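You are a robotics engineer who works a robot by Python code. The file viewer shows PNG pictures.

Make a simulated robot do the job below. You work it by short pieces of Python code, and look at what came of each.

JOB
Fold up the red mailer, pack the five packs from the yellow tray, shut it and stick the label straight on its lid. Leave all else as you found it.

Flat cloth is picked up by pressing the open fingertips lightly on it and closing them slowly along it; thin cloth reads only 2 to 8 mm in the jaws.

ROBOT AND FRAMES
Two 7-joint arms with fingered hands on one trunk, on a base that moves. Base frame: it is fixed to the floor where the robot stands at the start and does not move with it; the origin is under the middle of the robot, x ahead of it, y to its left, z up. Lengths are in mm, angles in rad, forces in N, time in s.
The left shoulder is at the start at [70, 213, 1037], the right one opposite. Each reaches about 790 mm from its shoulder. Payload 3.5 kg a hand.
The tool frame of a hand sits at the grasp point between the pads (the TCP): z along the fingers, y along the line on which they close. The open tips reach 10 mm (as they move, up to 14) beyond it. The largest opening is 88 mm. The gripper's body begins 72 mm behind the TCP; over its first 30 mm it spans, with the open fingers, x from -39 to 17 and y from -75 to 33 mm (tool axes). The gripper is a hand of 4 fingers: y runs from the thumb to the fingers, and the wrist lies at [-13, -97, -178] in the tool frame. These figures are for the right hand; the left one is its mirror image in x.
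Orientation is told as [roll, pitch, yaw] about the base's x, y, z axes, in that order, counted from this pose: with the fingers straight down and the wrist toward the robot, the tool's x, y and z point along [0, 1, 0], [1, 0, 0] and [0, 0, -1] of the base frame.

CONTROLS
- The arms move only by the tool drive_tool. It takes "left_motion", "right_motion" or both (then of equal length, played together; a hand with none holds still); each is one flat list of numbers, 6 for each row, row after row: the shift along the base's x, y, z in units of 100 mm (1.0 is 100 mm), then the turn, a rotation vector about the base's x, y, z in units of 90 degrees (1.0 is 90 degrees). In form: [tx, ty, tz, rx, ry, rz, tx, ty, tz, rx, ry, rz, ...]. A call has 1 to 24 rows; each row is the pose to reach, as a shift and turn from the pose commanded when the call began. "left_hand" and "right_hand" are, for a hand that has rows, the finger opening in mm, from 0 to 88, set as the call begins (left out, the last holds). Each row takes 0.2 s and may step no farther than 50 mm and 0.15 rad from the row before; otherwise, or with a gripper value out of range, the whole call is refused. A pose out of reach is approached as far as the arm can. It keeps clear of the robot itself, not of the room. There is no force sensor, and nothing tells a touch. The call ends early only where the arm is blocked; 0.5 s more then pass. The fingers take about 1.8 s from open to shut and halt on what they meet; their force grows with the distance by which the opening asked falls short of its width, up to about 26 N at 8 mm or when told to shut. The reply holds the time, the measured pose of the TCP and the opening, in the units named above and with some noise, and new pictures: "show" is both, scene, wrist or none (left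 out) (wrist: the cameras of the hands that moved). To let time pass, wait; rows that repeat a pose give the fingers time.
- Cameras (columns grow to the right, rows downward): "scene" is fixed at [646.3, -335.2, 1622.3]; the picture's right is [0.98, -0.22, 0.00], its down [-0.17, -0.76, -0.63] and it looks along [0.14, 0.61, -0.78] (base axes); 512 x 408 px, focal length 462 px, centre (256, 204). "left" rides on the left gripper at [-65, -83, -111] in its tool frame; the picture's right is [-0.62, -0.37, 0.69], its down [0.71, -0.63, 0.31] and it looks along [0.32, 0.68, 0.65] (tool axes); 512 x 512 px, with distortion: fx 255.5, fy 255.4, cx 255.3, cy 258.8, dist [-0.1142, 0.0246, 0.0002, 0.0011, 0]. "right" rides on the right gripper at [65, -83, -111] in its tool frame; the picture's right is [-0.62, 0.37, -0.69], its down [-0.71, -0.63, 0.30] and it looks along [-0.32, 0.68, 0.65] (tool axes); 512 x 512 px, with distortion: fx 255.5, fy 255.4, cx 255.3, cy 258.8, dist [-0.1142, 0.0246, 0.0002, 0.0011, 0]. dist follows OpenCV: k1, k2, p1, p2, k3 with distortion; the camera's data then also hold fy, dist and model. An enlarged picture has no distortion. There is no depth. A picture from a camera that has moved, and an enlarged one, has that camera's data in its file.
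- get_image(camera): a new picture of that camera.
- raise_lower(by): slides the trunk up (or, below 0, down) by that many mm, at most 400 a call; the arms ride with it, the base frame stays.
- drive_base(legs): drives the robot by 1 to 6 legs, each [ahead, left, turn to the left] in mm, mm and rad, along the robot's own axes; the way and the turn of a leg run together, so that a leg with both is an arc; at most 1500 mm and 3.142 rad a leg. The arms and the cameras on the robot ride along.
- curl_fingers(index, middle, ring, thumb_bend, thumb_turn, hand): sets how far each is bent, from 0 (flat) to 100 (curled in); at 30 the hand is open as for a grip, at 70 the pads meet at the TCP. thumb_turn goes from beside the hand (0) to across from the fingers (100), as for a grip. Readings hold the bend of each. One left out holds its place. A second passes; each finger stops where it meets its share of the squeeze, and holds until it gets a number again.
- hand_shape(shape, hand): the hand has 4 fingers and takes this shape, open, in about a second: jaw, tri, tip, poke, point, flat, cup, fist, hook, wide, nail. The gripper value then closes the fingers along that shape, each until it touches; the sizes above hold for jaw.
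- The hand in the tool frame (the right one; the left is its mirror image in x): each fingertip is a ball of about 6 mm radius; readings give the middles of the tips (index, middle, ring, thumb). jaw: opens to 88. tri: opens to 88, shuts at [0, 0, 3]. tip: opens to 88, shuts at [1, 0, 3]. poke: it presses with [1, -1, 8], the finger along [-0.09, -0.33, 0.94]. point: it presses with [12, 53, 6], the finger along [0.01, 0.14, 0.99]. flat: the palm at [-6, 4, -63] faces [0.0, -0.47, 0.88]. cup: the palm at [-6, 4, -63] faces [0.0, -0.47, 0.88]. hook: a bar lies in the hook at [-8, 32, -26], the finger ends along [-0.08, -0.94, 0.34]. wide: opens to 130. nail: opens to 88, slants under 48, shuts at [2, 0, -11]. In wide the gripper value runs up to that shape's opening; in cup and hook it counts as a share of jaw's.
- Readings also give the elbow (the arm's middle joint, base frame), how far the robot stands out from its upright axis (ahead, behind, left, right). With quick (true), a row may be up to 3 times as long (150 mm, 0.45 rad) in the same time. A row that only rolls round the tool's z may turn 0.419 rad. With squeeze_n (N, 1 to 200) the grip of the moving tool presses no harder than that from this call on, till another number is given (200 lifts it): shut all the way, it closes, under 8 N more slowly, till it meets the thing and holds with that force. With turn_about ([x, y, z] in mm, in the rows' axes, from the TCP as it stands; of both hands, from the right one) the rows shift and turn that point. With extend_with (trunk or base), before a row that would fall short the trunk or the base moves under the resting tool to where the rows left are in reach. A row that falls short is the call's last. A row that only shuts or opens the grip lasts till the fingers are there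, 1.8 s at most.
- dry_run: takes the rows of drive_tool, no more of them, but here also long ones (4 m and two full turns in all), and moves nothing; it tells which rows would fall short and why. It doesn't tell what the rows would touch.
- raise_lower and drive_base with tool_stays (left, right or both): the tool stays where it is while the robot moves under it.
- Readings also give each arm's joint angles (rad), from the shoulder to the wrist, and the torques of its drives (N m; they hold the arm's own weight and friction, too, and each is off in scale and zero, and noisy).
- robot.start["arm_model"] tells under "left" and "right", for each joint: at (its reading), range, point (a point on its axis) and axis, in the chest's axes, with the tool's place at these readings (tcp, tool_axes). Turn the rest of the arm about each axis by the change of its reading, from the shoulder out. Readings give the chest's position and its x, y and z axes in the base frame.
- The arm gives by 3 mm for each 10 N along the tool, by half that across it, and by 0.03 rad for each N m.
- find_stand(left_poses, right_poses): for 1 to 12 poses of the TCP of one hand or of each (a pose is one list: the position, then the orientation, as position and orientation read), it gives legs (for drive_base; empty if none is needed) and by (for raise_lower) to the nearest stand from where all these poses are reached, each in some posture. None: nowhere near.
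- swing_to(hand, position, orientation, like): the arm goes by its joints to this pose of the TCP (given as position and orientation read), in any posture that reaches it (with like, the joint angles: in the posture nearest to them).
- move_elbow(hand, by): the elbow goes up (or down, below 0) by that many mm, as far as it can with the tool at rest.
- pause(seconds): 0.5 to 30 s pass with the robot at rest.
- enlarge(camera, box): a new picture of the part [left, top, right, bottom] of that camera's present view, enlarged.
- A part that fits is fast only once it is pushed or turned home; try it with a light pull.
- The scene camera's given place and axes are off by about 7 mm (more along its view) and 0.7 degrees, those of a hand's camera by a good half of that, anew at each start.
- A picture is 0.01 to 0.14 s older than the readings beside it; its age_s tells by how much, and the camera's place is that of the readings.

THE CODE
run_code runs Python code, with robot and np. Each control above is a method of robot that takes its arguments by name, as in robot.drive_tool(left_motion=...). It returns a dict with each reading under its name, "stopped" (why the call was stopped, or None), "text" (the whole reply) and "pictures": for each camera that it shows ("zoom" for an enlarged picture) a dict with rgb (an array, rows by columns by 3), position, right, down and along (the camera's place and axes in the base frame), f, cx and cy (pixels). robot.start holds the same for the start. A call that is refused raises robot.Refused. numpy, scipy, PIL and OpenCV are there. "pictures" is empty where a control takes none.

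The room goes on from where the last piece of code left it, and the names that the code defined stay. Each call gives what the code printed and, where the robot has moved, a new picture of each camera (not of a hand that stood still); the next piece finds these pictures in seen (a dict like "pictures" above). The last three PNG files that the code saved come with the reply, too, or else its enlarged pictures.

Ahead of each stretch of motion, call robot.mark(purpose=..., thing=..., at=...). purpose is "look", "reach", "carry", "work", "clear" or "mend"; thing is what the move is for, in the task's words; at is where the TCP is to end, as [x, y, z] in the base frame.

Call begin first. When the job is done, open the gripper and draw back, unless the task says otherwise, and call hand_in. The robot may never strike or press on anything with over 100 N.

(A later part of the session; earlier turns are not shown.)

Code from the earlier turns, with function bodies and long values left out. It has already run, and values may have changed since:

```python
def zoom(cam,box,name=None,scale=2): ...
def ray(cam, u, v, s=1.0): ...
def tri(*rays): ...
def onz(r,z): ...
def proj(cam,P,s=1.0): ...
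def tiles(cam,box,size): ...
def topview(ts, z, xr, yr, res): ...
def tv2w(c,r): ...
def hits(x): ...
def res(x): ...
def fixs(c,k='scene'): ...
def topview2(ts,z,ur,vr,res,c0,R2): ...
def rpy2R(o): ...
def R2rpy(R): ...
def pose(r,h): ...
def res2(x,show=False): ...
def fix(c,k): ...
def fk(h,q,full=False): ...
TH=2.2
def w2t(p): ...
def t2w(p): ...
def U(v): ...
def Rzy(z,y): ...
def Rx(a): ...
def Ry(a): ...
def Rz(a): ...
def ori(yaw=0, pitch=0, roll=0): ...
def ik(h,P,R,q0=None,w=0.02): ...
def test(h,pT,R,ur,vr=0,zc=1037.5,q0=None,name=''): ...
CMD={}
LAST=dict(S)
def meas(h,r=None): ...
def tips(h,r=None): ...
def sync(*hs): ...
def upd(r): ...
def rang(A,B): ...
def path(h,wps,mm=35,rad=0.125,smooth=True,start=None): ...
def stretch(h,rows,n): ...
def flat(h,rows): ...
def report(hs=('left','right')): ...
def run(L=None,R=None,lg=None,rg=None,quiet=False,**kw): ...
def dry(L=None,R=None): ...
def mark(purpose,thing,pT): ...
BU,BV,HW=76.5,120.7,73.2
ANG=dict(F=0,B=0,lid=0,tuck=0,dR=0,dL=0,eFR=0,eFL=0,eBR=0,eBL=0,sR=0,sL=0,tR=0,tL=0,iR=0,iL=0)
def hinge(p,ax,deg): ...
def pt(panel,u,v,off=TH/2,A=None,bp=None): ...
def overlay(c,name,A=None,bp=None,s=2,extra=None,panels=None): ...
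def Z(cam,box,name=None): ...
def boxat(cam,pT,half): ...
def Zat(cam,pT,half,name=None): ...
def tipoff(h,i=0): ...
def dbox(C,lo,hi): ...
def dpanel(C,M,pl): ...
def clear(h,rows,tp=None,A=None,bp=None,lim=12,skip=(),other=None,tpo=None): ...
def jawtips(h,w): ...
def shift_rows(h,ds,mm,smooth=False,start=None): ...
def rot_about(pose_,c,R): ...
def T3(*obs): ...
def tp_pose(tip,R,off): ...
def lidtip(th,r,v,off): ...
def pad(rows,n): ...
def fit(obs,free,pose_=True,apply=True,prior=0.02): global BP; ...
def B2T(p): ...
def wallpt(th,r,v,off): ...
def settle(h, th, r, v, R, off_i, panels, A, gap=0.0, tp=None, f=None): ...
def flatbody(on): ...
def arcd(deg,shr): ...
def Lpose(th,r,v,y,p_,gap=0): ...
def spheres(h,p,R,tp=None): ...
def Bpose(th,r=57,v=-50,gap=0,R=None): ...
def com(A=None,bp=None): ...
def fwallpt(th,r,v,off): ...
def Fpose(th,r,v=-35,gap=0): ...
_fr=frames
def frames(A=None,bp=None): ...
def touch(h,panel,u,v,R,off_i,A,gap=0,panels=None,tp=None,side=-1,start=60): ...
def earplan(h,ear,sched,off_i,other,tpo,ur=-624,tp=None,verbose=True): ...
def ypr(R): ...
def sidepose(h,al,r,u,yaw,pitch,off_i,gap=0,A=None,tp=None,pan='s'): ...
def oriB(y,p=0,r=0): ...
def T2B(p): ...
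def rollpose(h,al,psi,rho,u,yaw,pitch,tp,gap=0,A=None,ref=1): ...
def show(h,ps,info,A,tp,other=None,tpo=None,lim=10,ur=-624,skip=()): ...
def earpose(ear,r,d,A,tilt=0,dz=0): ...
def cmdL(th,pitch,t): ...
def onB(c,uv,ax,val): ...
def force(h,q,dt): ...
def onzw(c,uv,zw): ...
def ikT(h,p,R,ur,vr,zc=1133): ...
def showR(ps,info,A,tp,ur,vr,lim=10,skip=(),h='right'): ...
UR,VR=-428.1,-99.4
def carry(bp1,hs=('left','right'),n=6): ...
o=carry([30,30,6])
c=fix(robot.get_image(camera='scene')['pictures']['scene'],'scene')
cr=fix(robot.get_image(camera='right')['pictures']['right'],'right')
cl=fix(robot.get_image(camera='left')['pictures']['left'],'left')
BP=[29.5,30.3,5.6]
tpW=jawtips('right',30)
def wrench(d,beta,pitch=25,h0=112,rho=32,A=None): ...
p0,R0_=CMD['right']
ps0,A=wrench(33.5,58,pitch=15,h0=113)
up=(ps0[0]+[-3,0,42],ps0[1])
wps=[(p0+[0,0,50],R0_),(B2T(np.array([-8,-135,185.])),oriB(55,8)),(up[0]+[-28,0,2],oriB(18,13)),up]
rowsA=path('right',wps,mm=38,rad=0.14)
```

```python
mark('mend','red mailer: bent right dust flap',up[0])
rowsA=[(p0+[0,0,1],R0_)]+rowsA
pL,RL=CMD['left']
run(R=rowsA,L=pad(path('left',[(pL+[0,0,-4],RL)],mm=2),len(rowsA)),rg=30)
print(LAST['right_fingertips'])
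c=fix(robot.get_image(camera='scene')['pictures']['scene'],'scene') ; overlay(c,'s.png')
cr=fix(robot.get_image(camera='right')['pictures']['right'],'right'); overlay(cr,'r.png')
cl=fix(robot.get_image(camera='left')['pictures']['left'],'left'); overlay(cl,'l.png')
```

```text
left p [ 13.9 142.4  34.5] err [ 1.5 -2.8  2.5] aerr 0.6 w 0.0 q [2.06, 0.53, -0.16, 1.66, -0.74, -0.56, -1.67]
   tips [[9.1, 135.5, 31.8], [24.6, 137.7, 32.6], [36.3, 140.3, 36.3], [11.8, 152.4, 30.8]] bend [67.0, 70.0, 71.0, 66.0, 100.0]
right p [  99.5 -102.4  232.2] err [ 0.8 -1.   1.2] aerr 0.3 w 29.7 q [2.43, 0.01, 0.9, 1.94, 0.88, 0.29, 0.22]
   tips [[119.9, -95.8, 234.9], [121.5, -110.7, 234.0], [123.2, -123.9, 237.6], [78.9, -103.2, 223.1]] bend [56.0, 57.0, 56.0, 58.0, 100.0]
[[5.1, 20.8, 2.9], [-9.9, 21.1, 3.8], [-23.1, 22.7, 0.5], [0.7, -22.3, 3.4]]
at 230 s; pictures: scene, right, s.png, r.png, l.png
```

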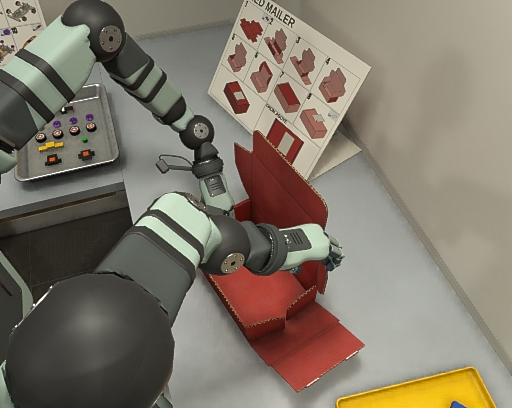

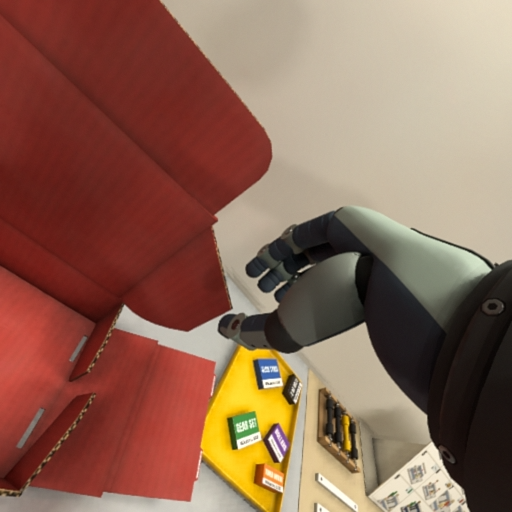

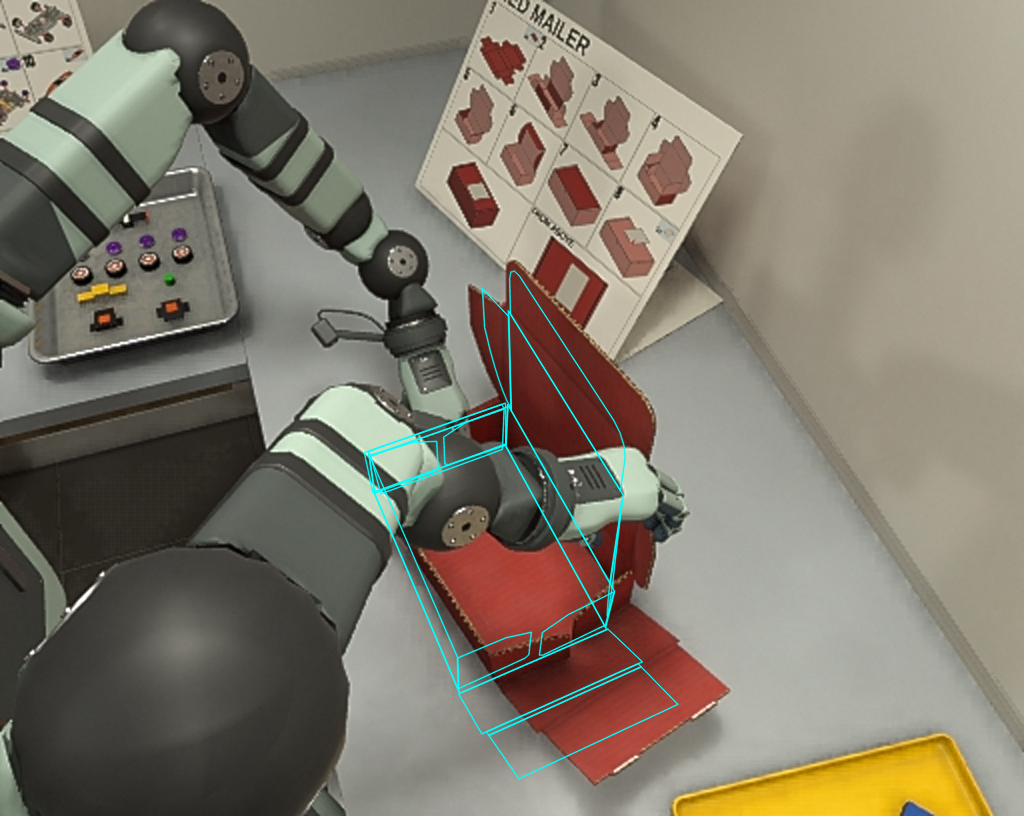

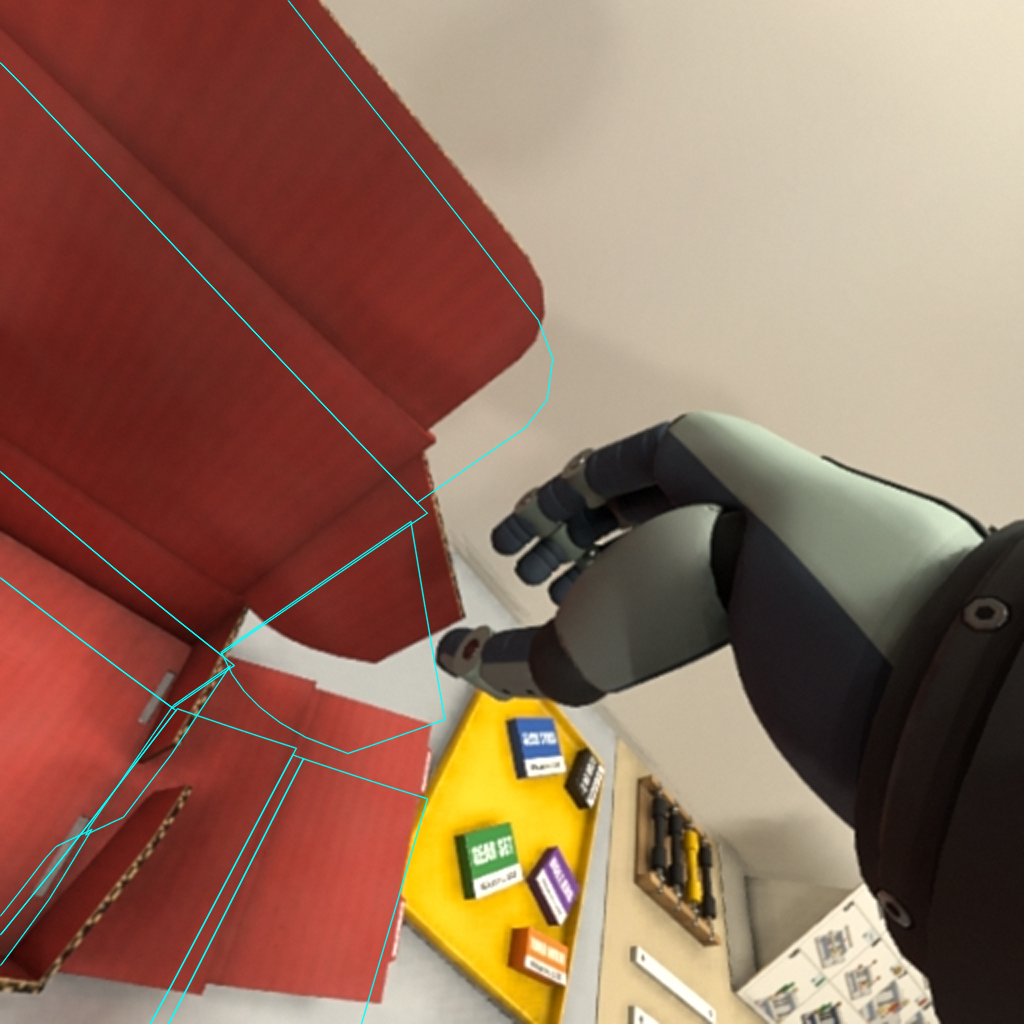

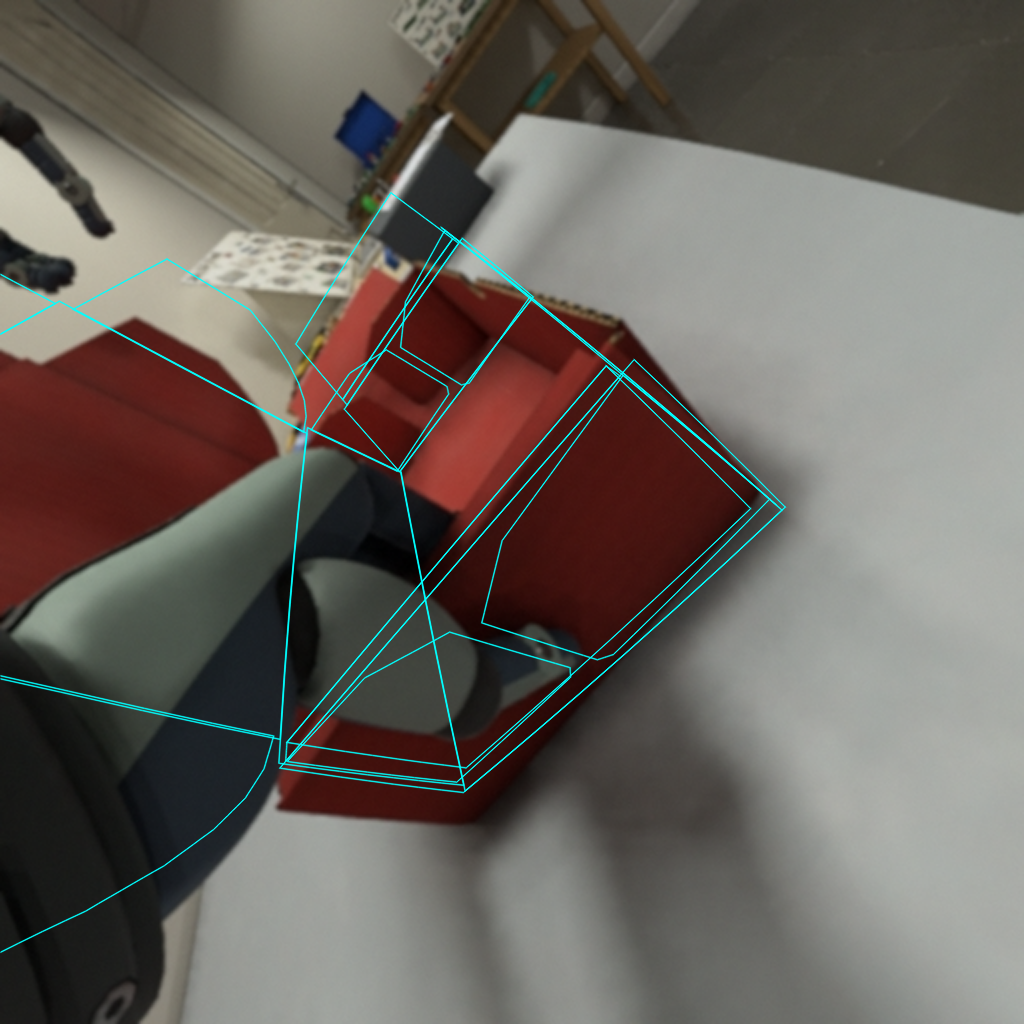

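```python
overlay(c,'s.png',panels=['none']);overlay(cr,'r.png',panels=['none'])
cpk1=Z('right',[195,335,315,505],'p.png')
cr_pk=cr
```

```text
at 230 s; pictures: s.png, r.png, p.png
```

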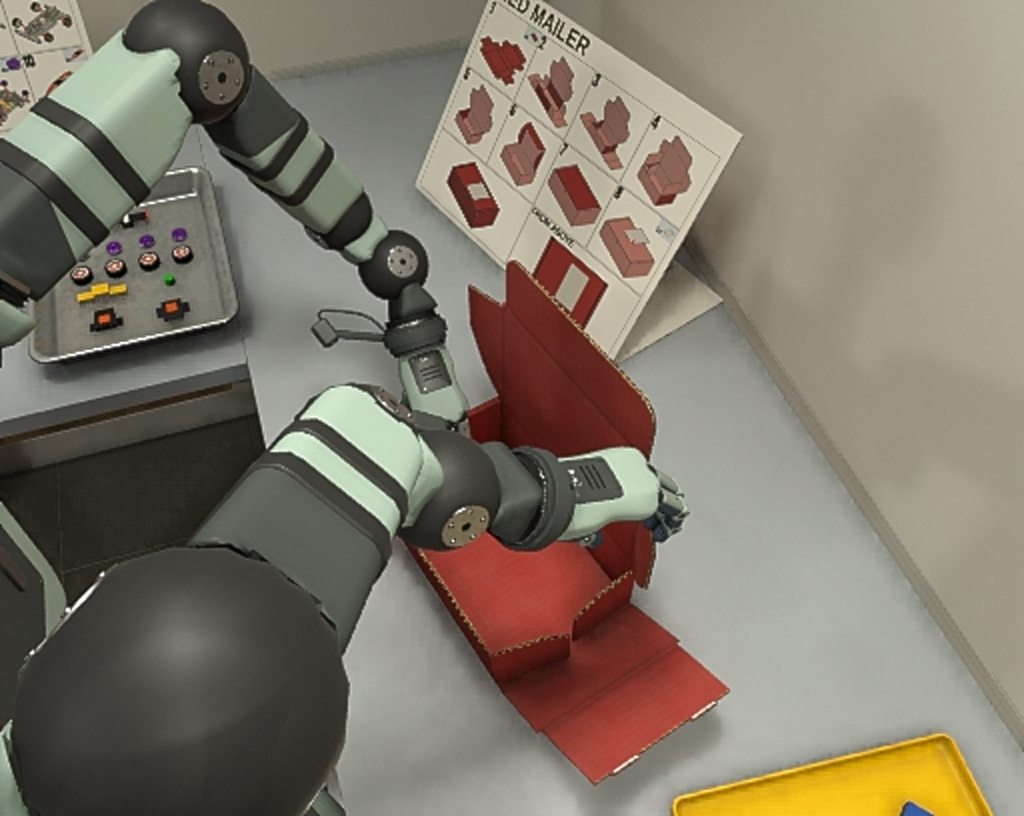

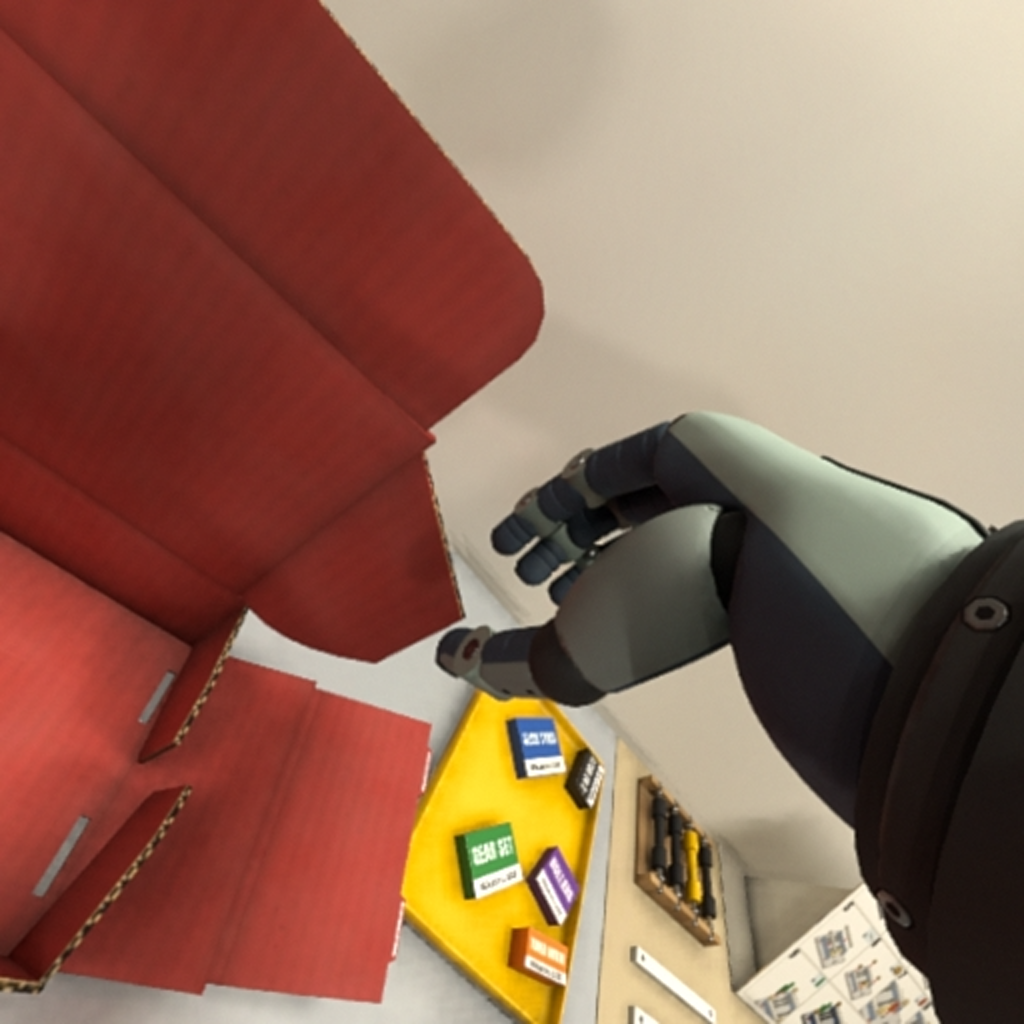

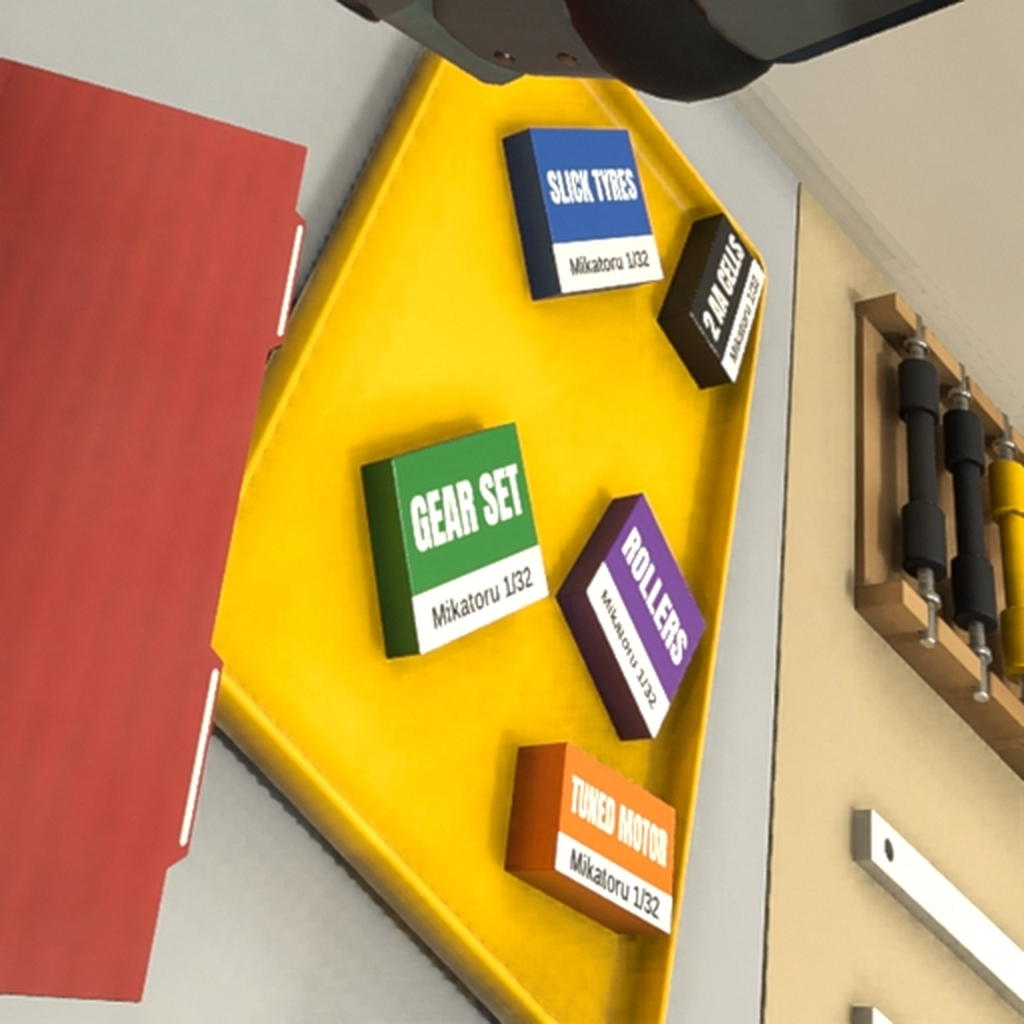

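```python
obs=[(c,('iR',-70.8,-271.6),(596,783)),(c,('iR',70.8,-271.6),(729,689)),(c,('sR',77.7,-194),(679,641)),(c,('base',-77.7,-120.7),(502,687)),(c,('base',77.7,-120.7),(632,602)),
(c,('F',-147,-117.3),(493,655)),(c,('B',149.7,-117.3),(632,573)),(c,('dL',270,173),(471,286)),(c,('eFR',-131.7,-190),(569,637)),
(cr,('iR',-70.8,-271.6),(381,1002)),(cr,('iR',70.8,-271.6),(431,724)),(cr,('sR',77.7,-194),(316,682)),(cr,('sR',-77.7,-194),(203,994)),
(cr,('lid',298.7,-109.8),(435,438)),(cr,('dR',270,-173),(463,616)),(cr,('dR',214.5,-173),(375,662)),(cr,('F',-147,-117.3),(39,988)),(cr,('eFR',-131.7,-190),(188,789)),(cr,('eBR',131.7,-190),(178,743)),(cr,('B',149.7,-117.3),(245,610)),
(cl,('dR',270,-173),(135,318)),(cl,('sL',-77.7,194),(623,325)),(cl,('sL',77.7,194),(279,806))]
fit(obs,['F','B','lid','dR','eFR','eBR','sR','tR'])
overlay(c,'s.png');overlay(cr,'r.png');overlay(cl,'l.png')
```

```text
iR -70.8 -271.6 0.6;   iR 70.8 -271.6 1.9;   sR 77.7 -194 0.9;   base -77.7 -120.7 2.7;   base 77.7 -120.7 2.2;   F -147 -117.3 2.0;   B 149.7 -117.3 5.4;   dL 270 173 1.6;   eFR -131.7 -190 2.0;   iR -70.8 -271.6 0.4;   iR 70.8 -271.6 0.8;   sR 77.7 -194 2.1;   sR -77.7 -194 1.7;   lid 298.7 -109.8 1.2;   dR 270 -173 0.6;   dR 214.5 -173 1.0;   F -147 -117.3 0.4;   eFR -131.7 -190 0.7;   eBR 131.7 -190 4.9;   B 149.7 -117.3 0.9;   dR 270 -173 1.3;   sL -77.7 194 4.2;   sL 77.7 194 3.3;
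pose [46.6 31.2 14.4] {'F': 85.3, 'B': 92.5, 'lid': -4.8, 'dR': 33.3, 'eFR': 75.4, 'eBR': 84.2, 'sR': 29.0, 'tR': 0.9}
at 230 s; pictures: s.png, r.png, l.png
```

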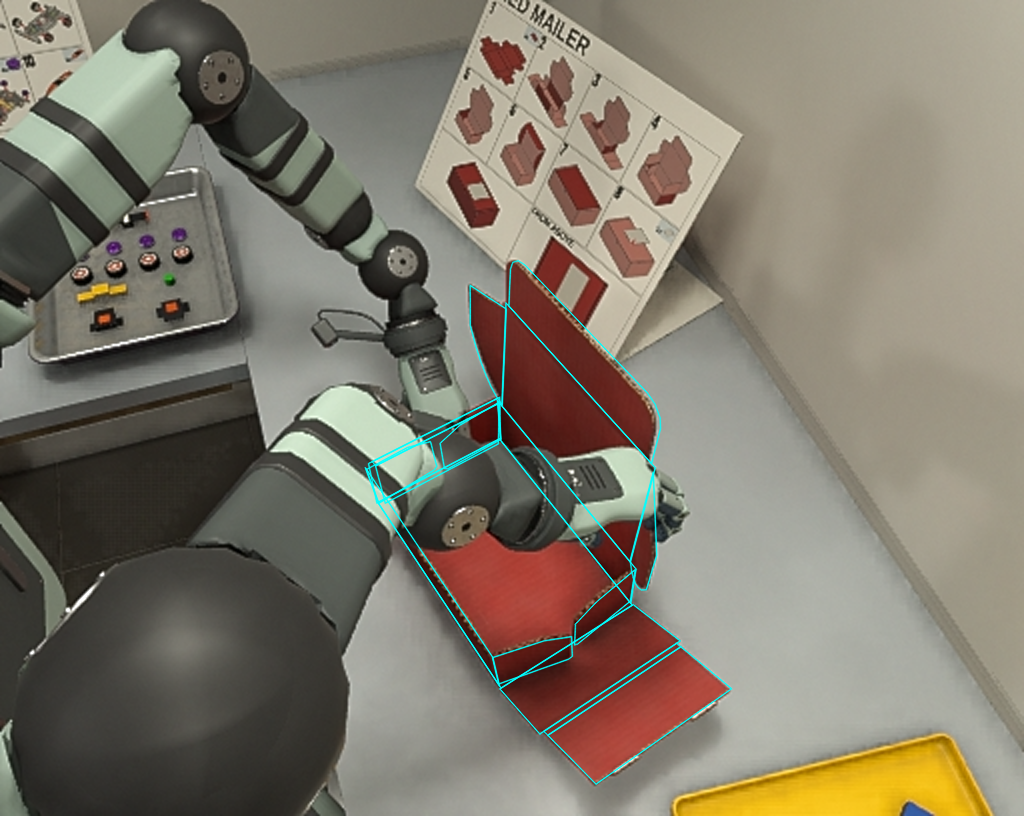

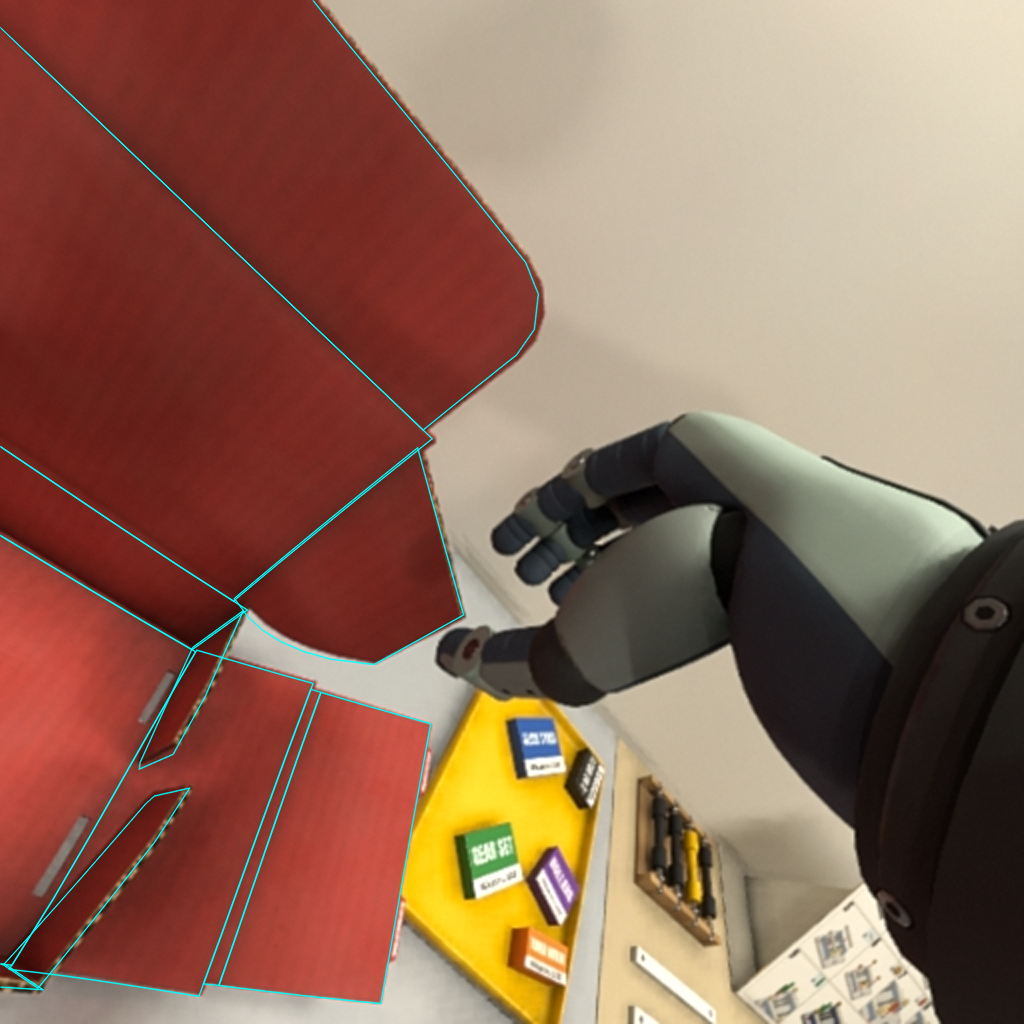

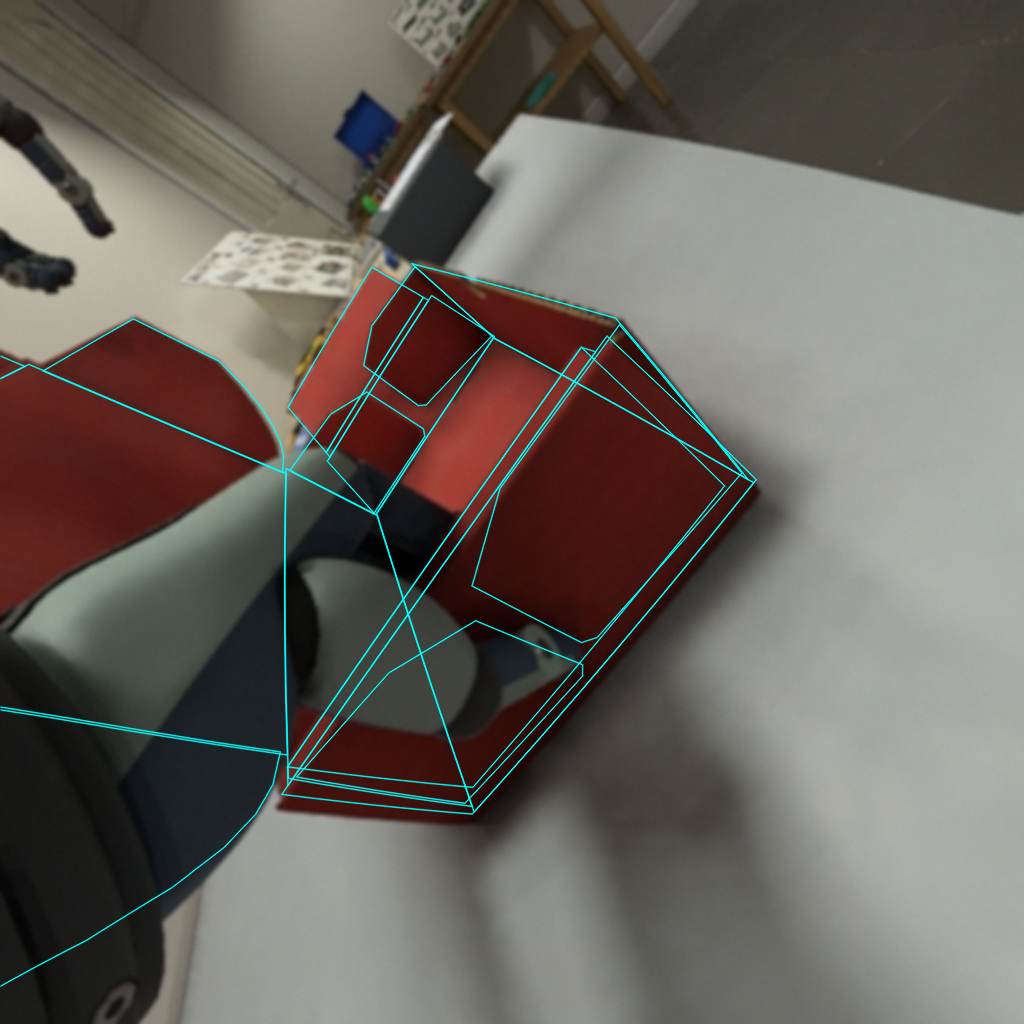

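```python
def frames(A=None,bp=None):
    A=dict(ANG,**(A or {}));F=_fr(A,bp);tl_=A.get('tilt',0);rl_=A.get('rl',0)
    if tl_:
        M=F['base']@hinge((BU,0),(0,1,0),tl_)@np.linalg.inv(F['base']);F={k:M@v for k,v in F.items()}
    if rl_:
        M=F['base']@hinge((0,BV),(-1,0,0),rl_)@np.linalg.inv(F['base']);F={k:M@v for k,v in F.items()}
    return F
ANG['rl']=0
print(pt('base',0,-120,A={'rl':2}))
obs2=obs+[(cl,('base',-77.7,121.8),(758,489)),(cl,('base',77.7,121.8),(476,823))]
fit(obs2,['F','B','lid','dR','eFR','eBR','sR','tR','rl','tilt','sL'],apply=False)
z1=Zat('right',pt('base',-77,-120),30,'a.png')
z2=Zat('scene',pt('base',0,-150),60,'b.png')
```

```text
[ 76.5 -84.8  10.6]
   iR -70.8 -271.6 0.6;   iR 70.8 -271.6 2.0;   sR 77.7 -194 1.0;   base -77.7 -120.7 2.5;   base 77.7 -120.7 2.3;   F -147 -117.3 2.1;   B 149.7 -117.3 5.4;   dL 270 173 1.4;   eFR -131.7 -190 2.0;   iR -70.8 -271.6 0.5;   iR 70.8 -271.6 0.7;   sR 77.7 -194 1.9;   sR -77.7 -194 1.8;   lid 298.7 -109.8 1.2;   dR 270 -173 0.5;   dR 214.5 -173 1.1;   F -147 -117.3 0.5;   eFR -131.7 -190 0.8;   eBR 131.7 -190 4.9;   B 149.7 -117.3 0.8;   dR 270 -173 1.2;   sL -77.7 194 3.6;   sL 77.7 194 0.7;   base -77.7 121.8 2.1;   base 77.7 121.8 2.7;
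pose [46.9 31.2 14.4] {'F': 85.2, 'B': 92.6, 'lid': -5.0, 'dR': 33.2, 'eFR': 75.4, 'eBR': 84.2, 'sR': 29.0, 'tR': 1.0, 'rl': -0.0, 'tilt': -0.1, 'sL': 86.9}
at 230 s; pictures: a.png, b.png
```

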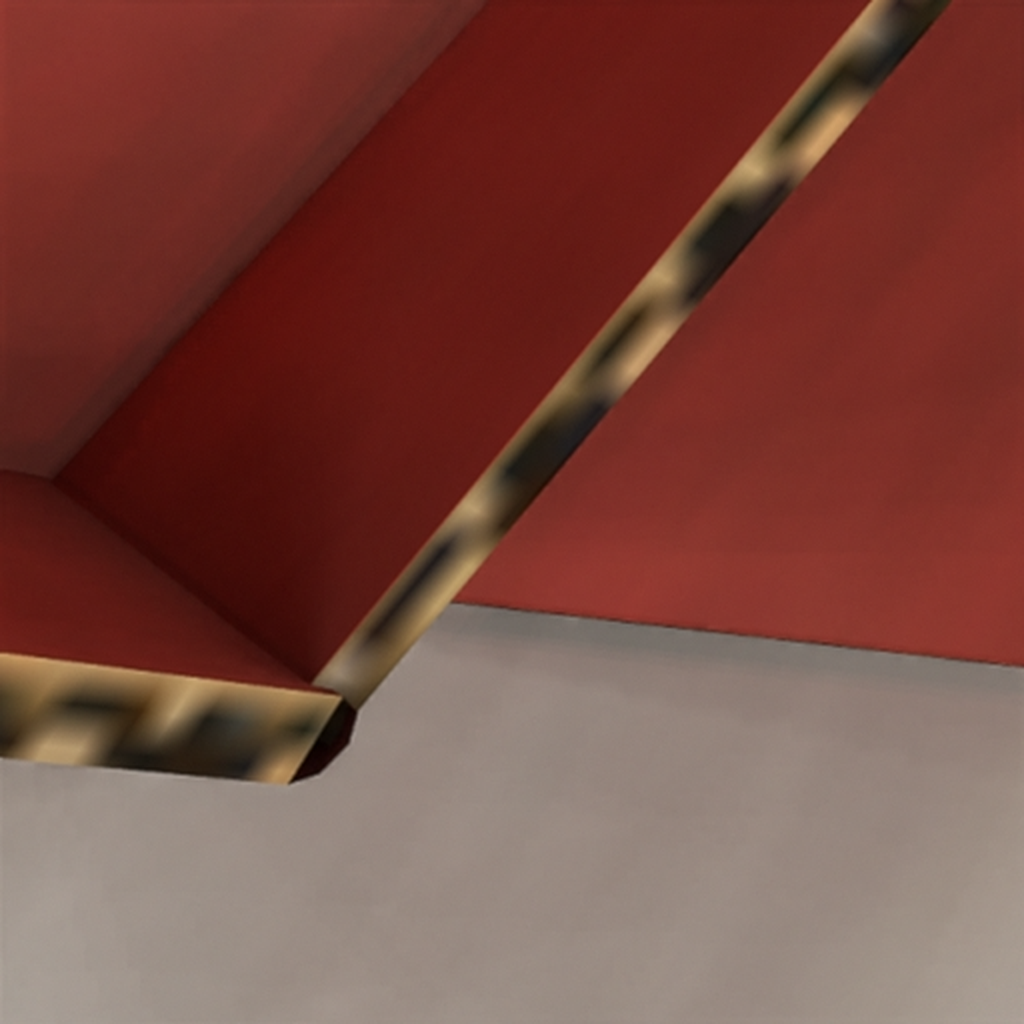

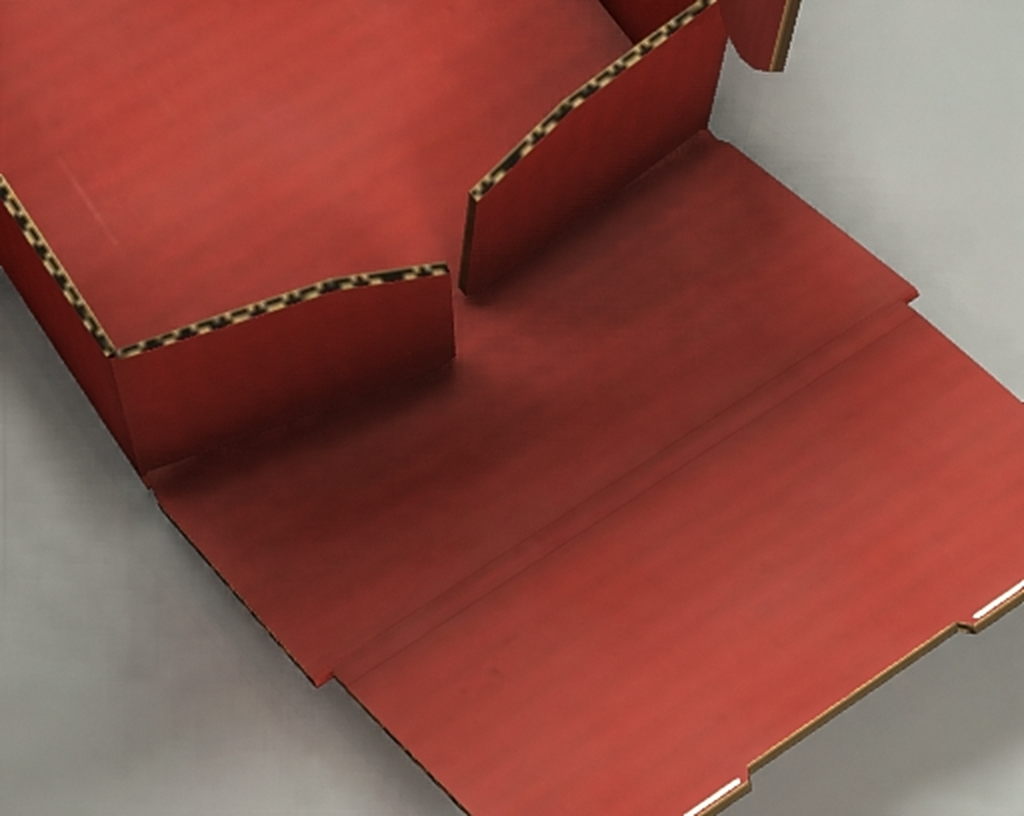

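```python
BP=[46.8,31.2,14.4];ANG.update(F=85.3,B=92.5,lid=-4.9,dR=33.3,eFR=75.4,eBR=85,sR=29,tR=1)
tpW=np.array(LAST['right_fingertips'])
ps0,A=wrench(33.3,58,pitch=14,h0=113)
rows=path('right',[(ps0[0]+[-2,0,32],ps0[1]),ps0],mm=18,rad=0.12)
clear('right',rows,tp=tpW,lim=15)
mark('mend','red mailer: bent right dust flap',ps0[0])
run(R=rows)
cr=fix(robot.get_image(camera='right')['pictures']['right'],'right'); overlay(cr,'r.png',panels=['dR','lid'])
z2=Zat('scene',ps0[0],50,'b.png')
```

```text
right 5 rows; near: {'dR': (4.6, 'i0.8', 4), 'lid': (13.7, 'i0.6', 4)}
right p [138.7 -88.6 193.1] err [-1.1 -0.5  2. ] aerr 0.3 w 29.7 q [2.28, 0.03, 0.8, 1.78, 0.64, 0.33, -0.09]
   tips [[157.9, -79.0, 195.4], [161.8, -93.5, 194.6], [165.4, -106.2, 198.3], [118.3, -92.6, 184.3]] bend [56.0, 57.0, 56.0, 58.0, 100.0]
at 232 s; pictures: scene, right, r.png, b.png
```

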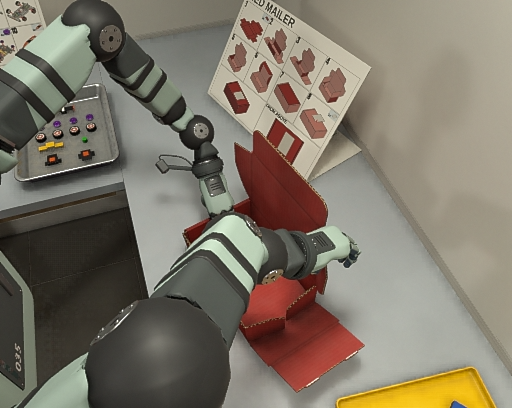

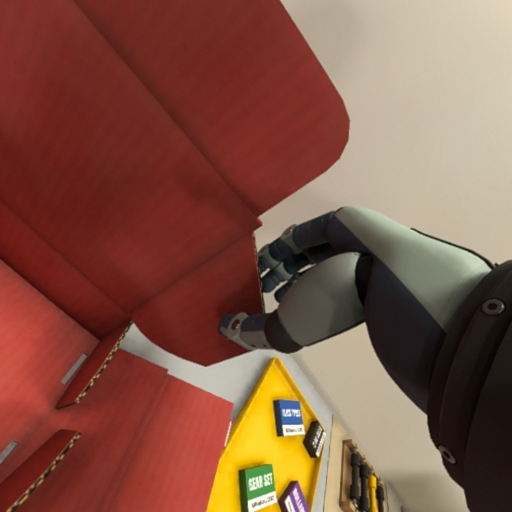

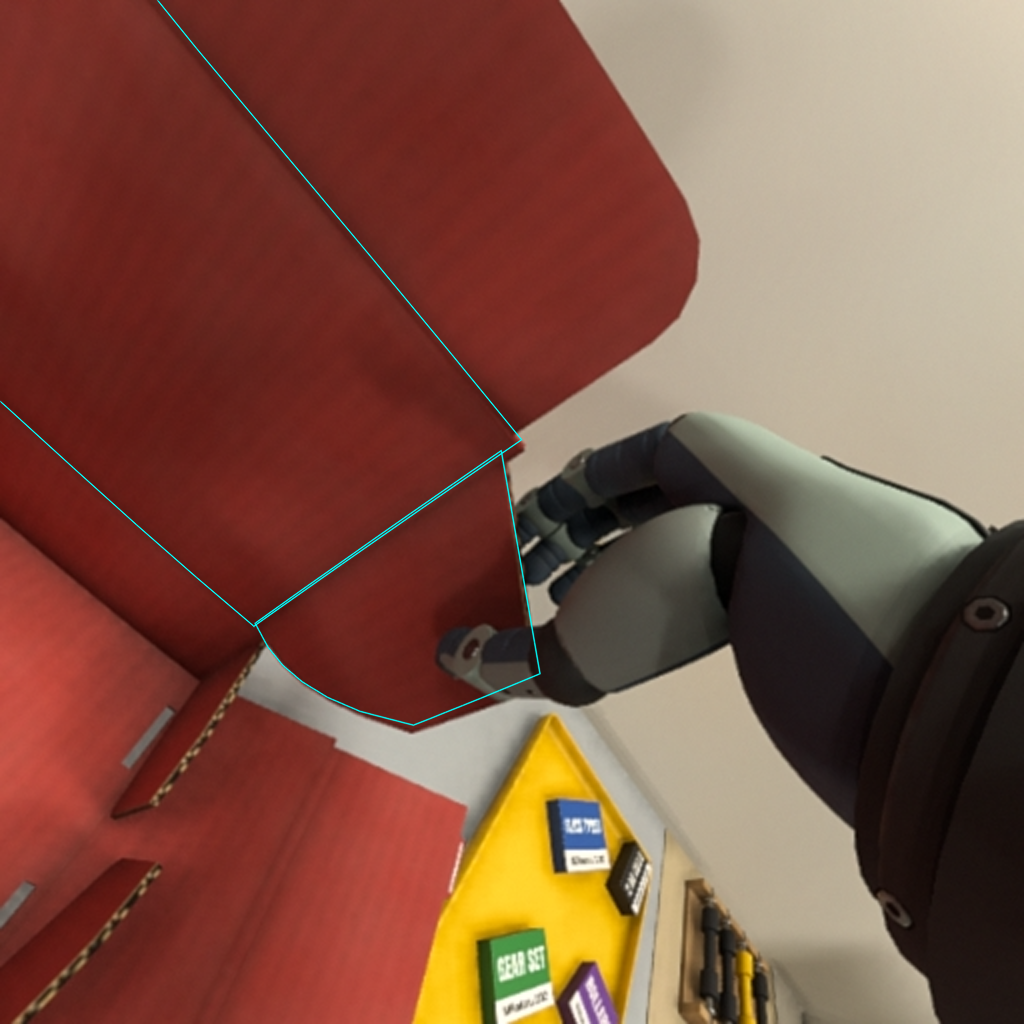

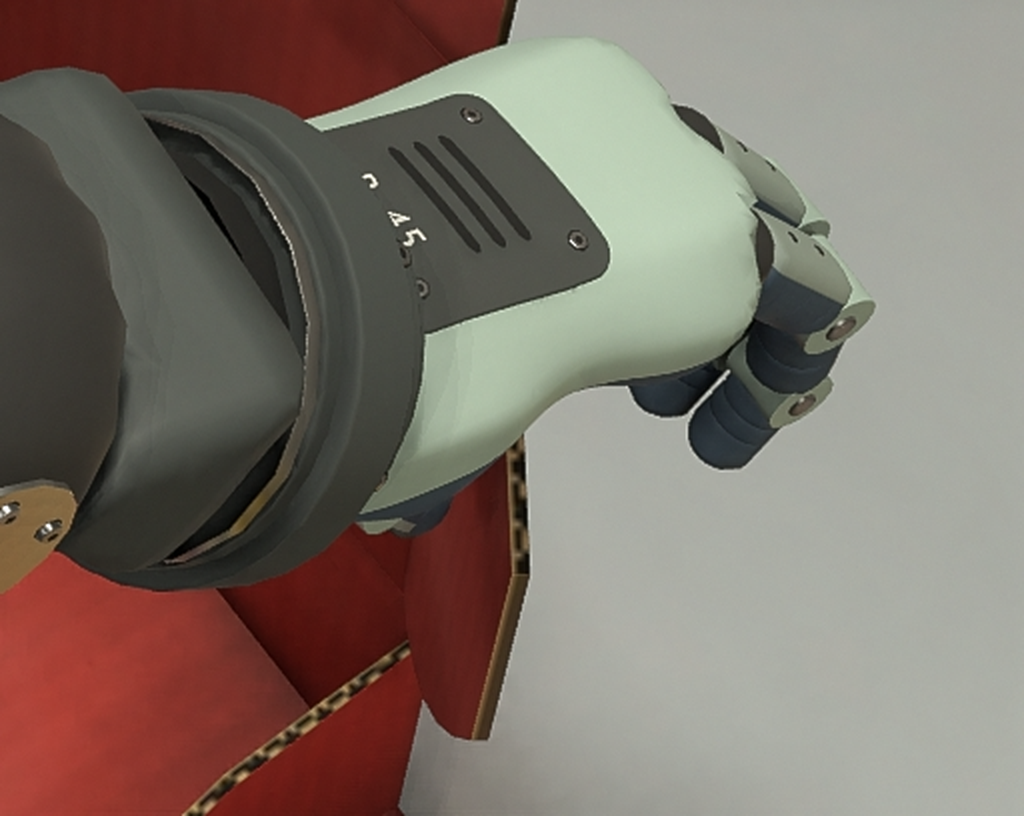

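```python
W=[wrench(d,be,pitch=14,h0=109,A={'lid':l})[0] for d,be,l in [(33,33,-5),(18,32,-6),(3,32,-7),(-12,32,-8),(-28,32,-8)]]
rows=path('right',W,mm=15,rad=0.14)
mark('mend','red mailer: straighten the right dust flap',W[-1][0])
run(R=rows)
c1=fix(robot.get_image(camera='scene')['pictures']['scene'],'scene') ; overlay(c1,'s.png',A={'dR':-28,'lid':-8})
cr1=fix(robot.get_image(camera='right')['pictures']['right'],'right'); overlay(cr1,'r.png',A={'dR':-28,'lid':-8})
cl1=fix(robot.get_image(camera='left')['pictures']['left'],'left'); overlay(cl1,'l.png',A={'dR':-28,'lid':-8})
```

```text
right p [179.8 -77.9 187.3] err [ 0.5 -1.2  2.8] aerr 0.2 w 30.1 q [1.67, 0.01, 0.82, 0.44, -0.3, -1.33, -1.33]
   tips [[172.2, -57.3, 189.5], [185.8, -55.1, 188.8], [198.6, -52.0, 192.4], [184.1, -97.8, 180.3]] bend [56.0, 57.0, 56.0, 56.0, 100.0]
at 235 s; pictures: scene, right, s.png, r.png, l.png
```

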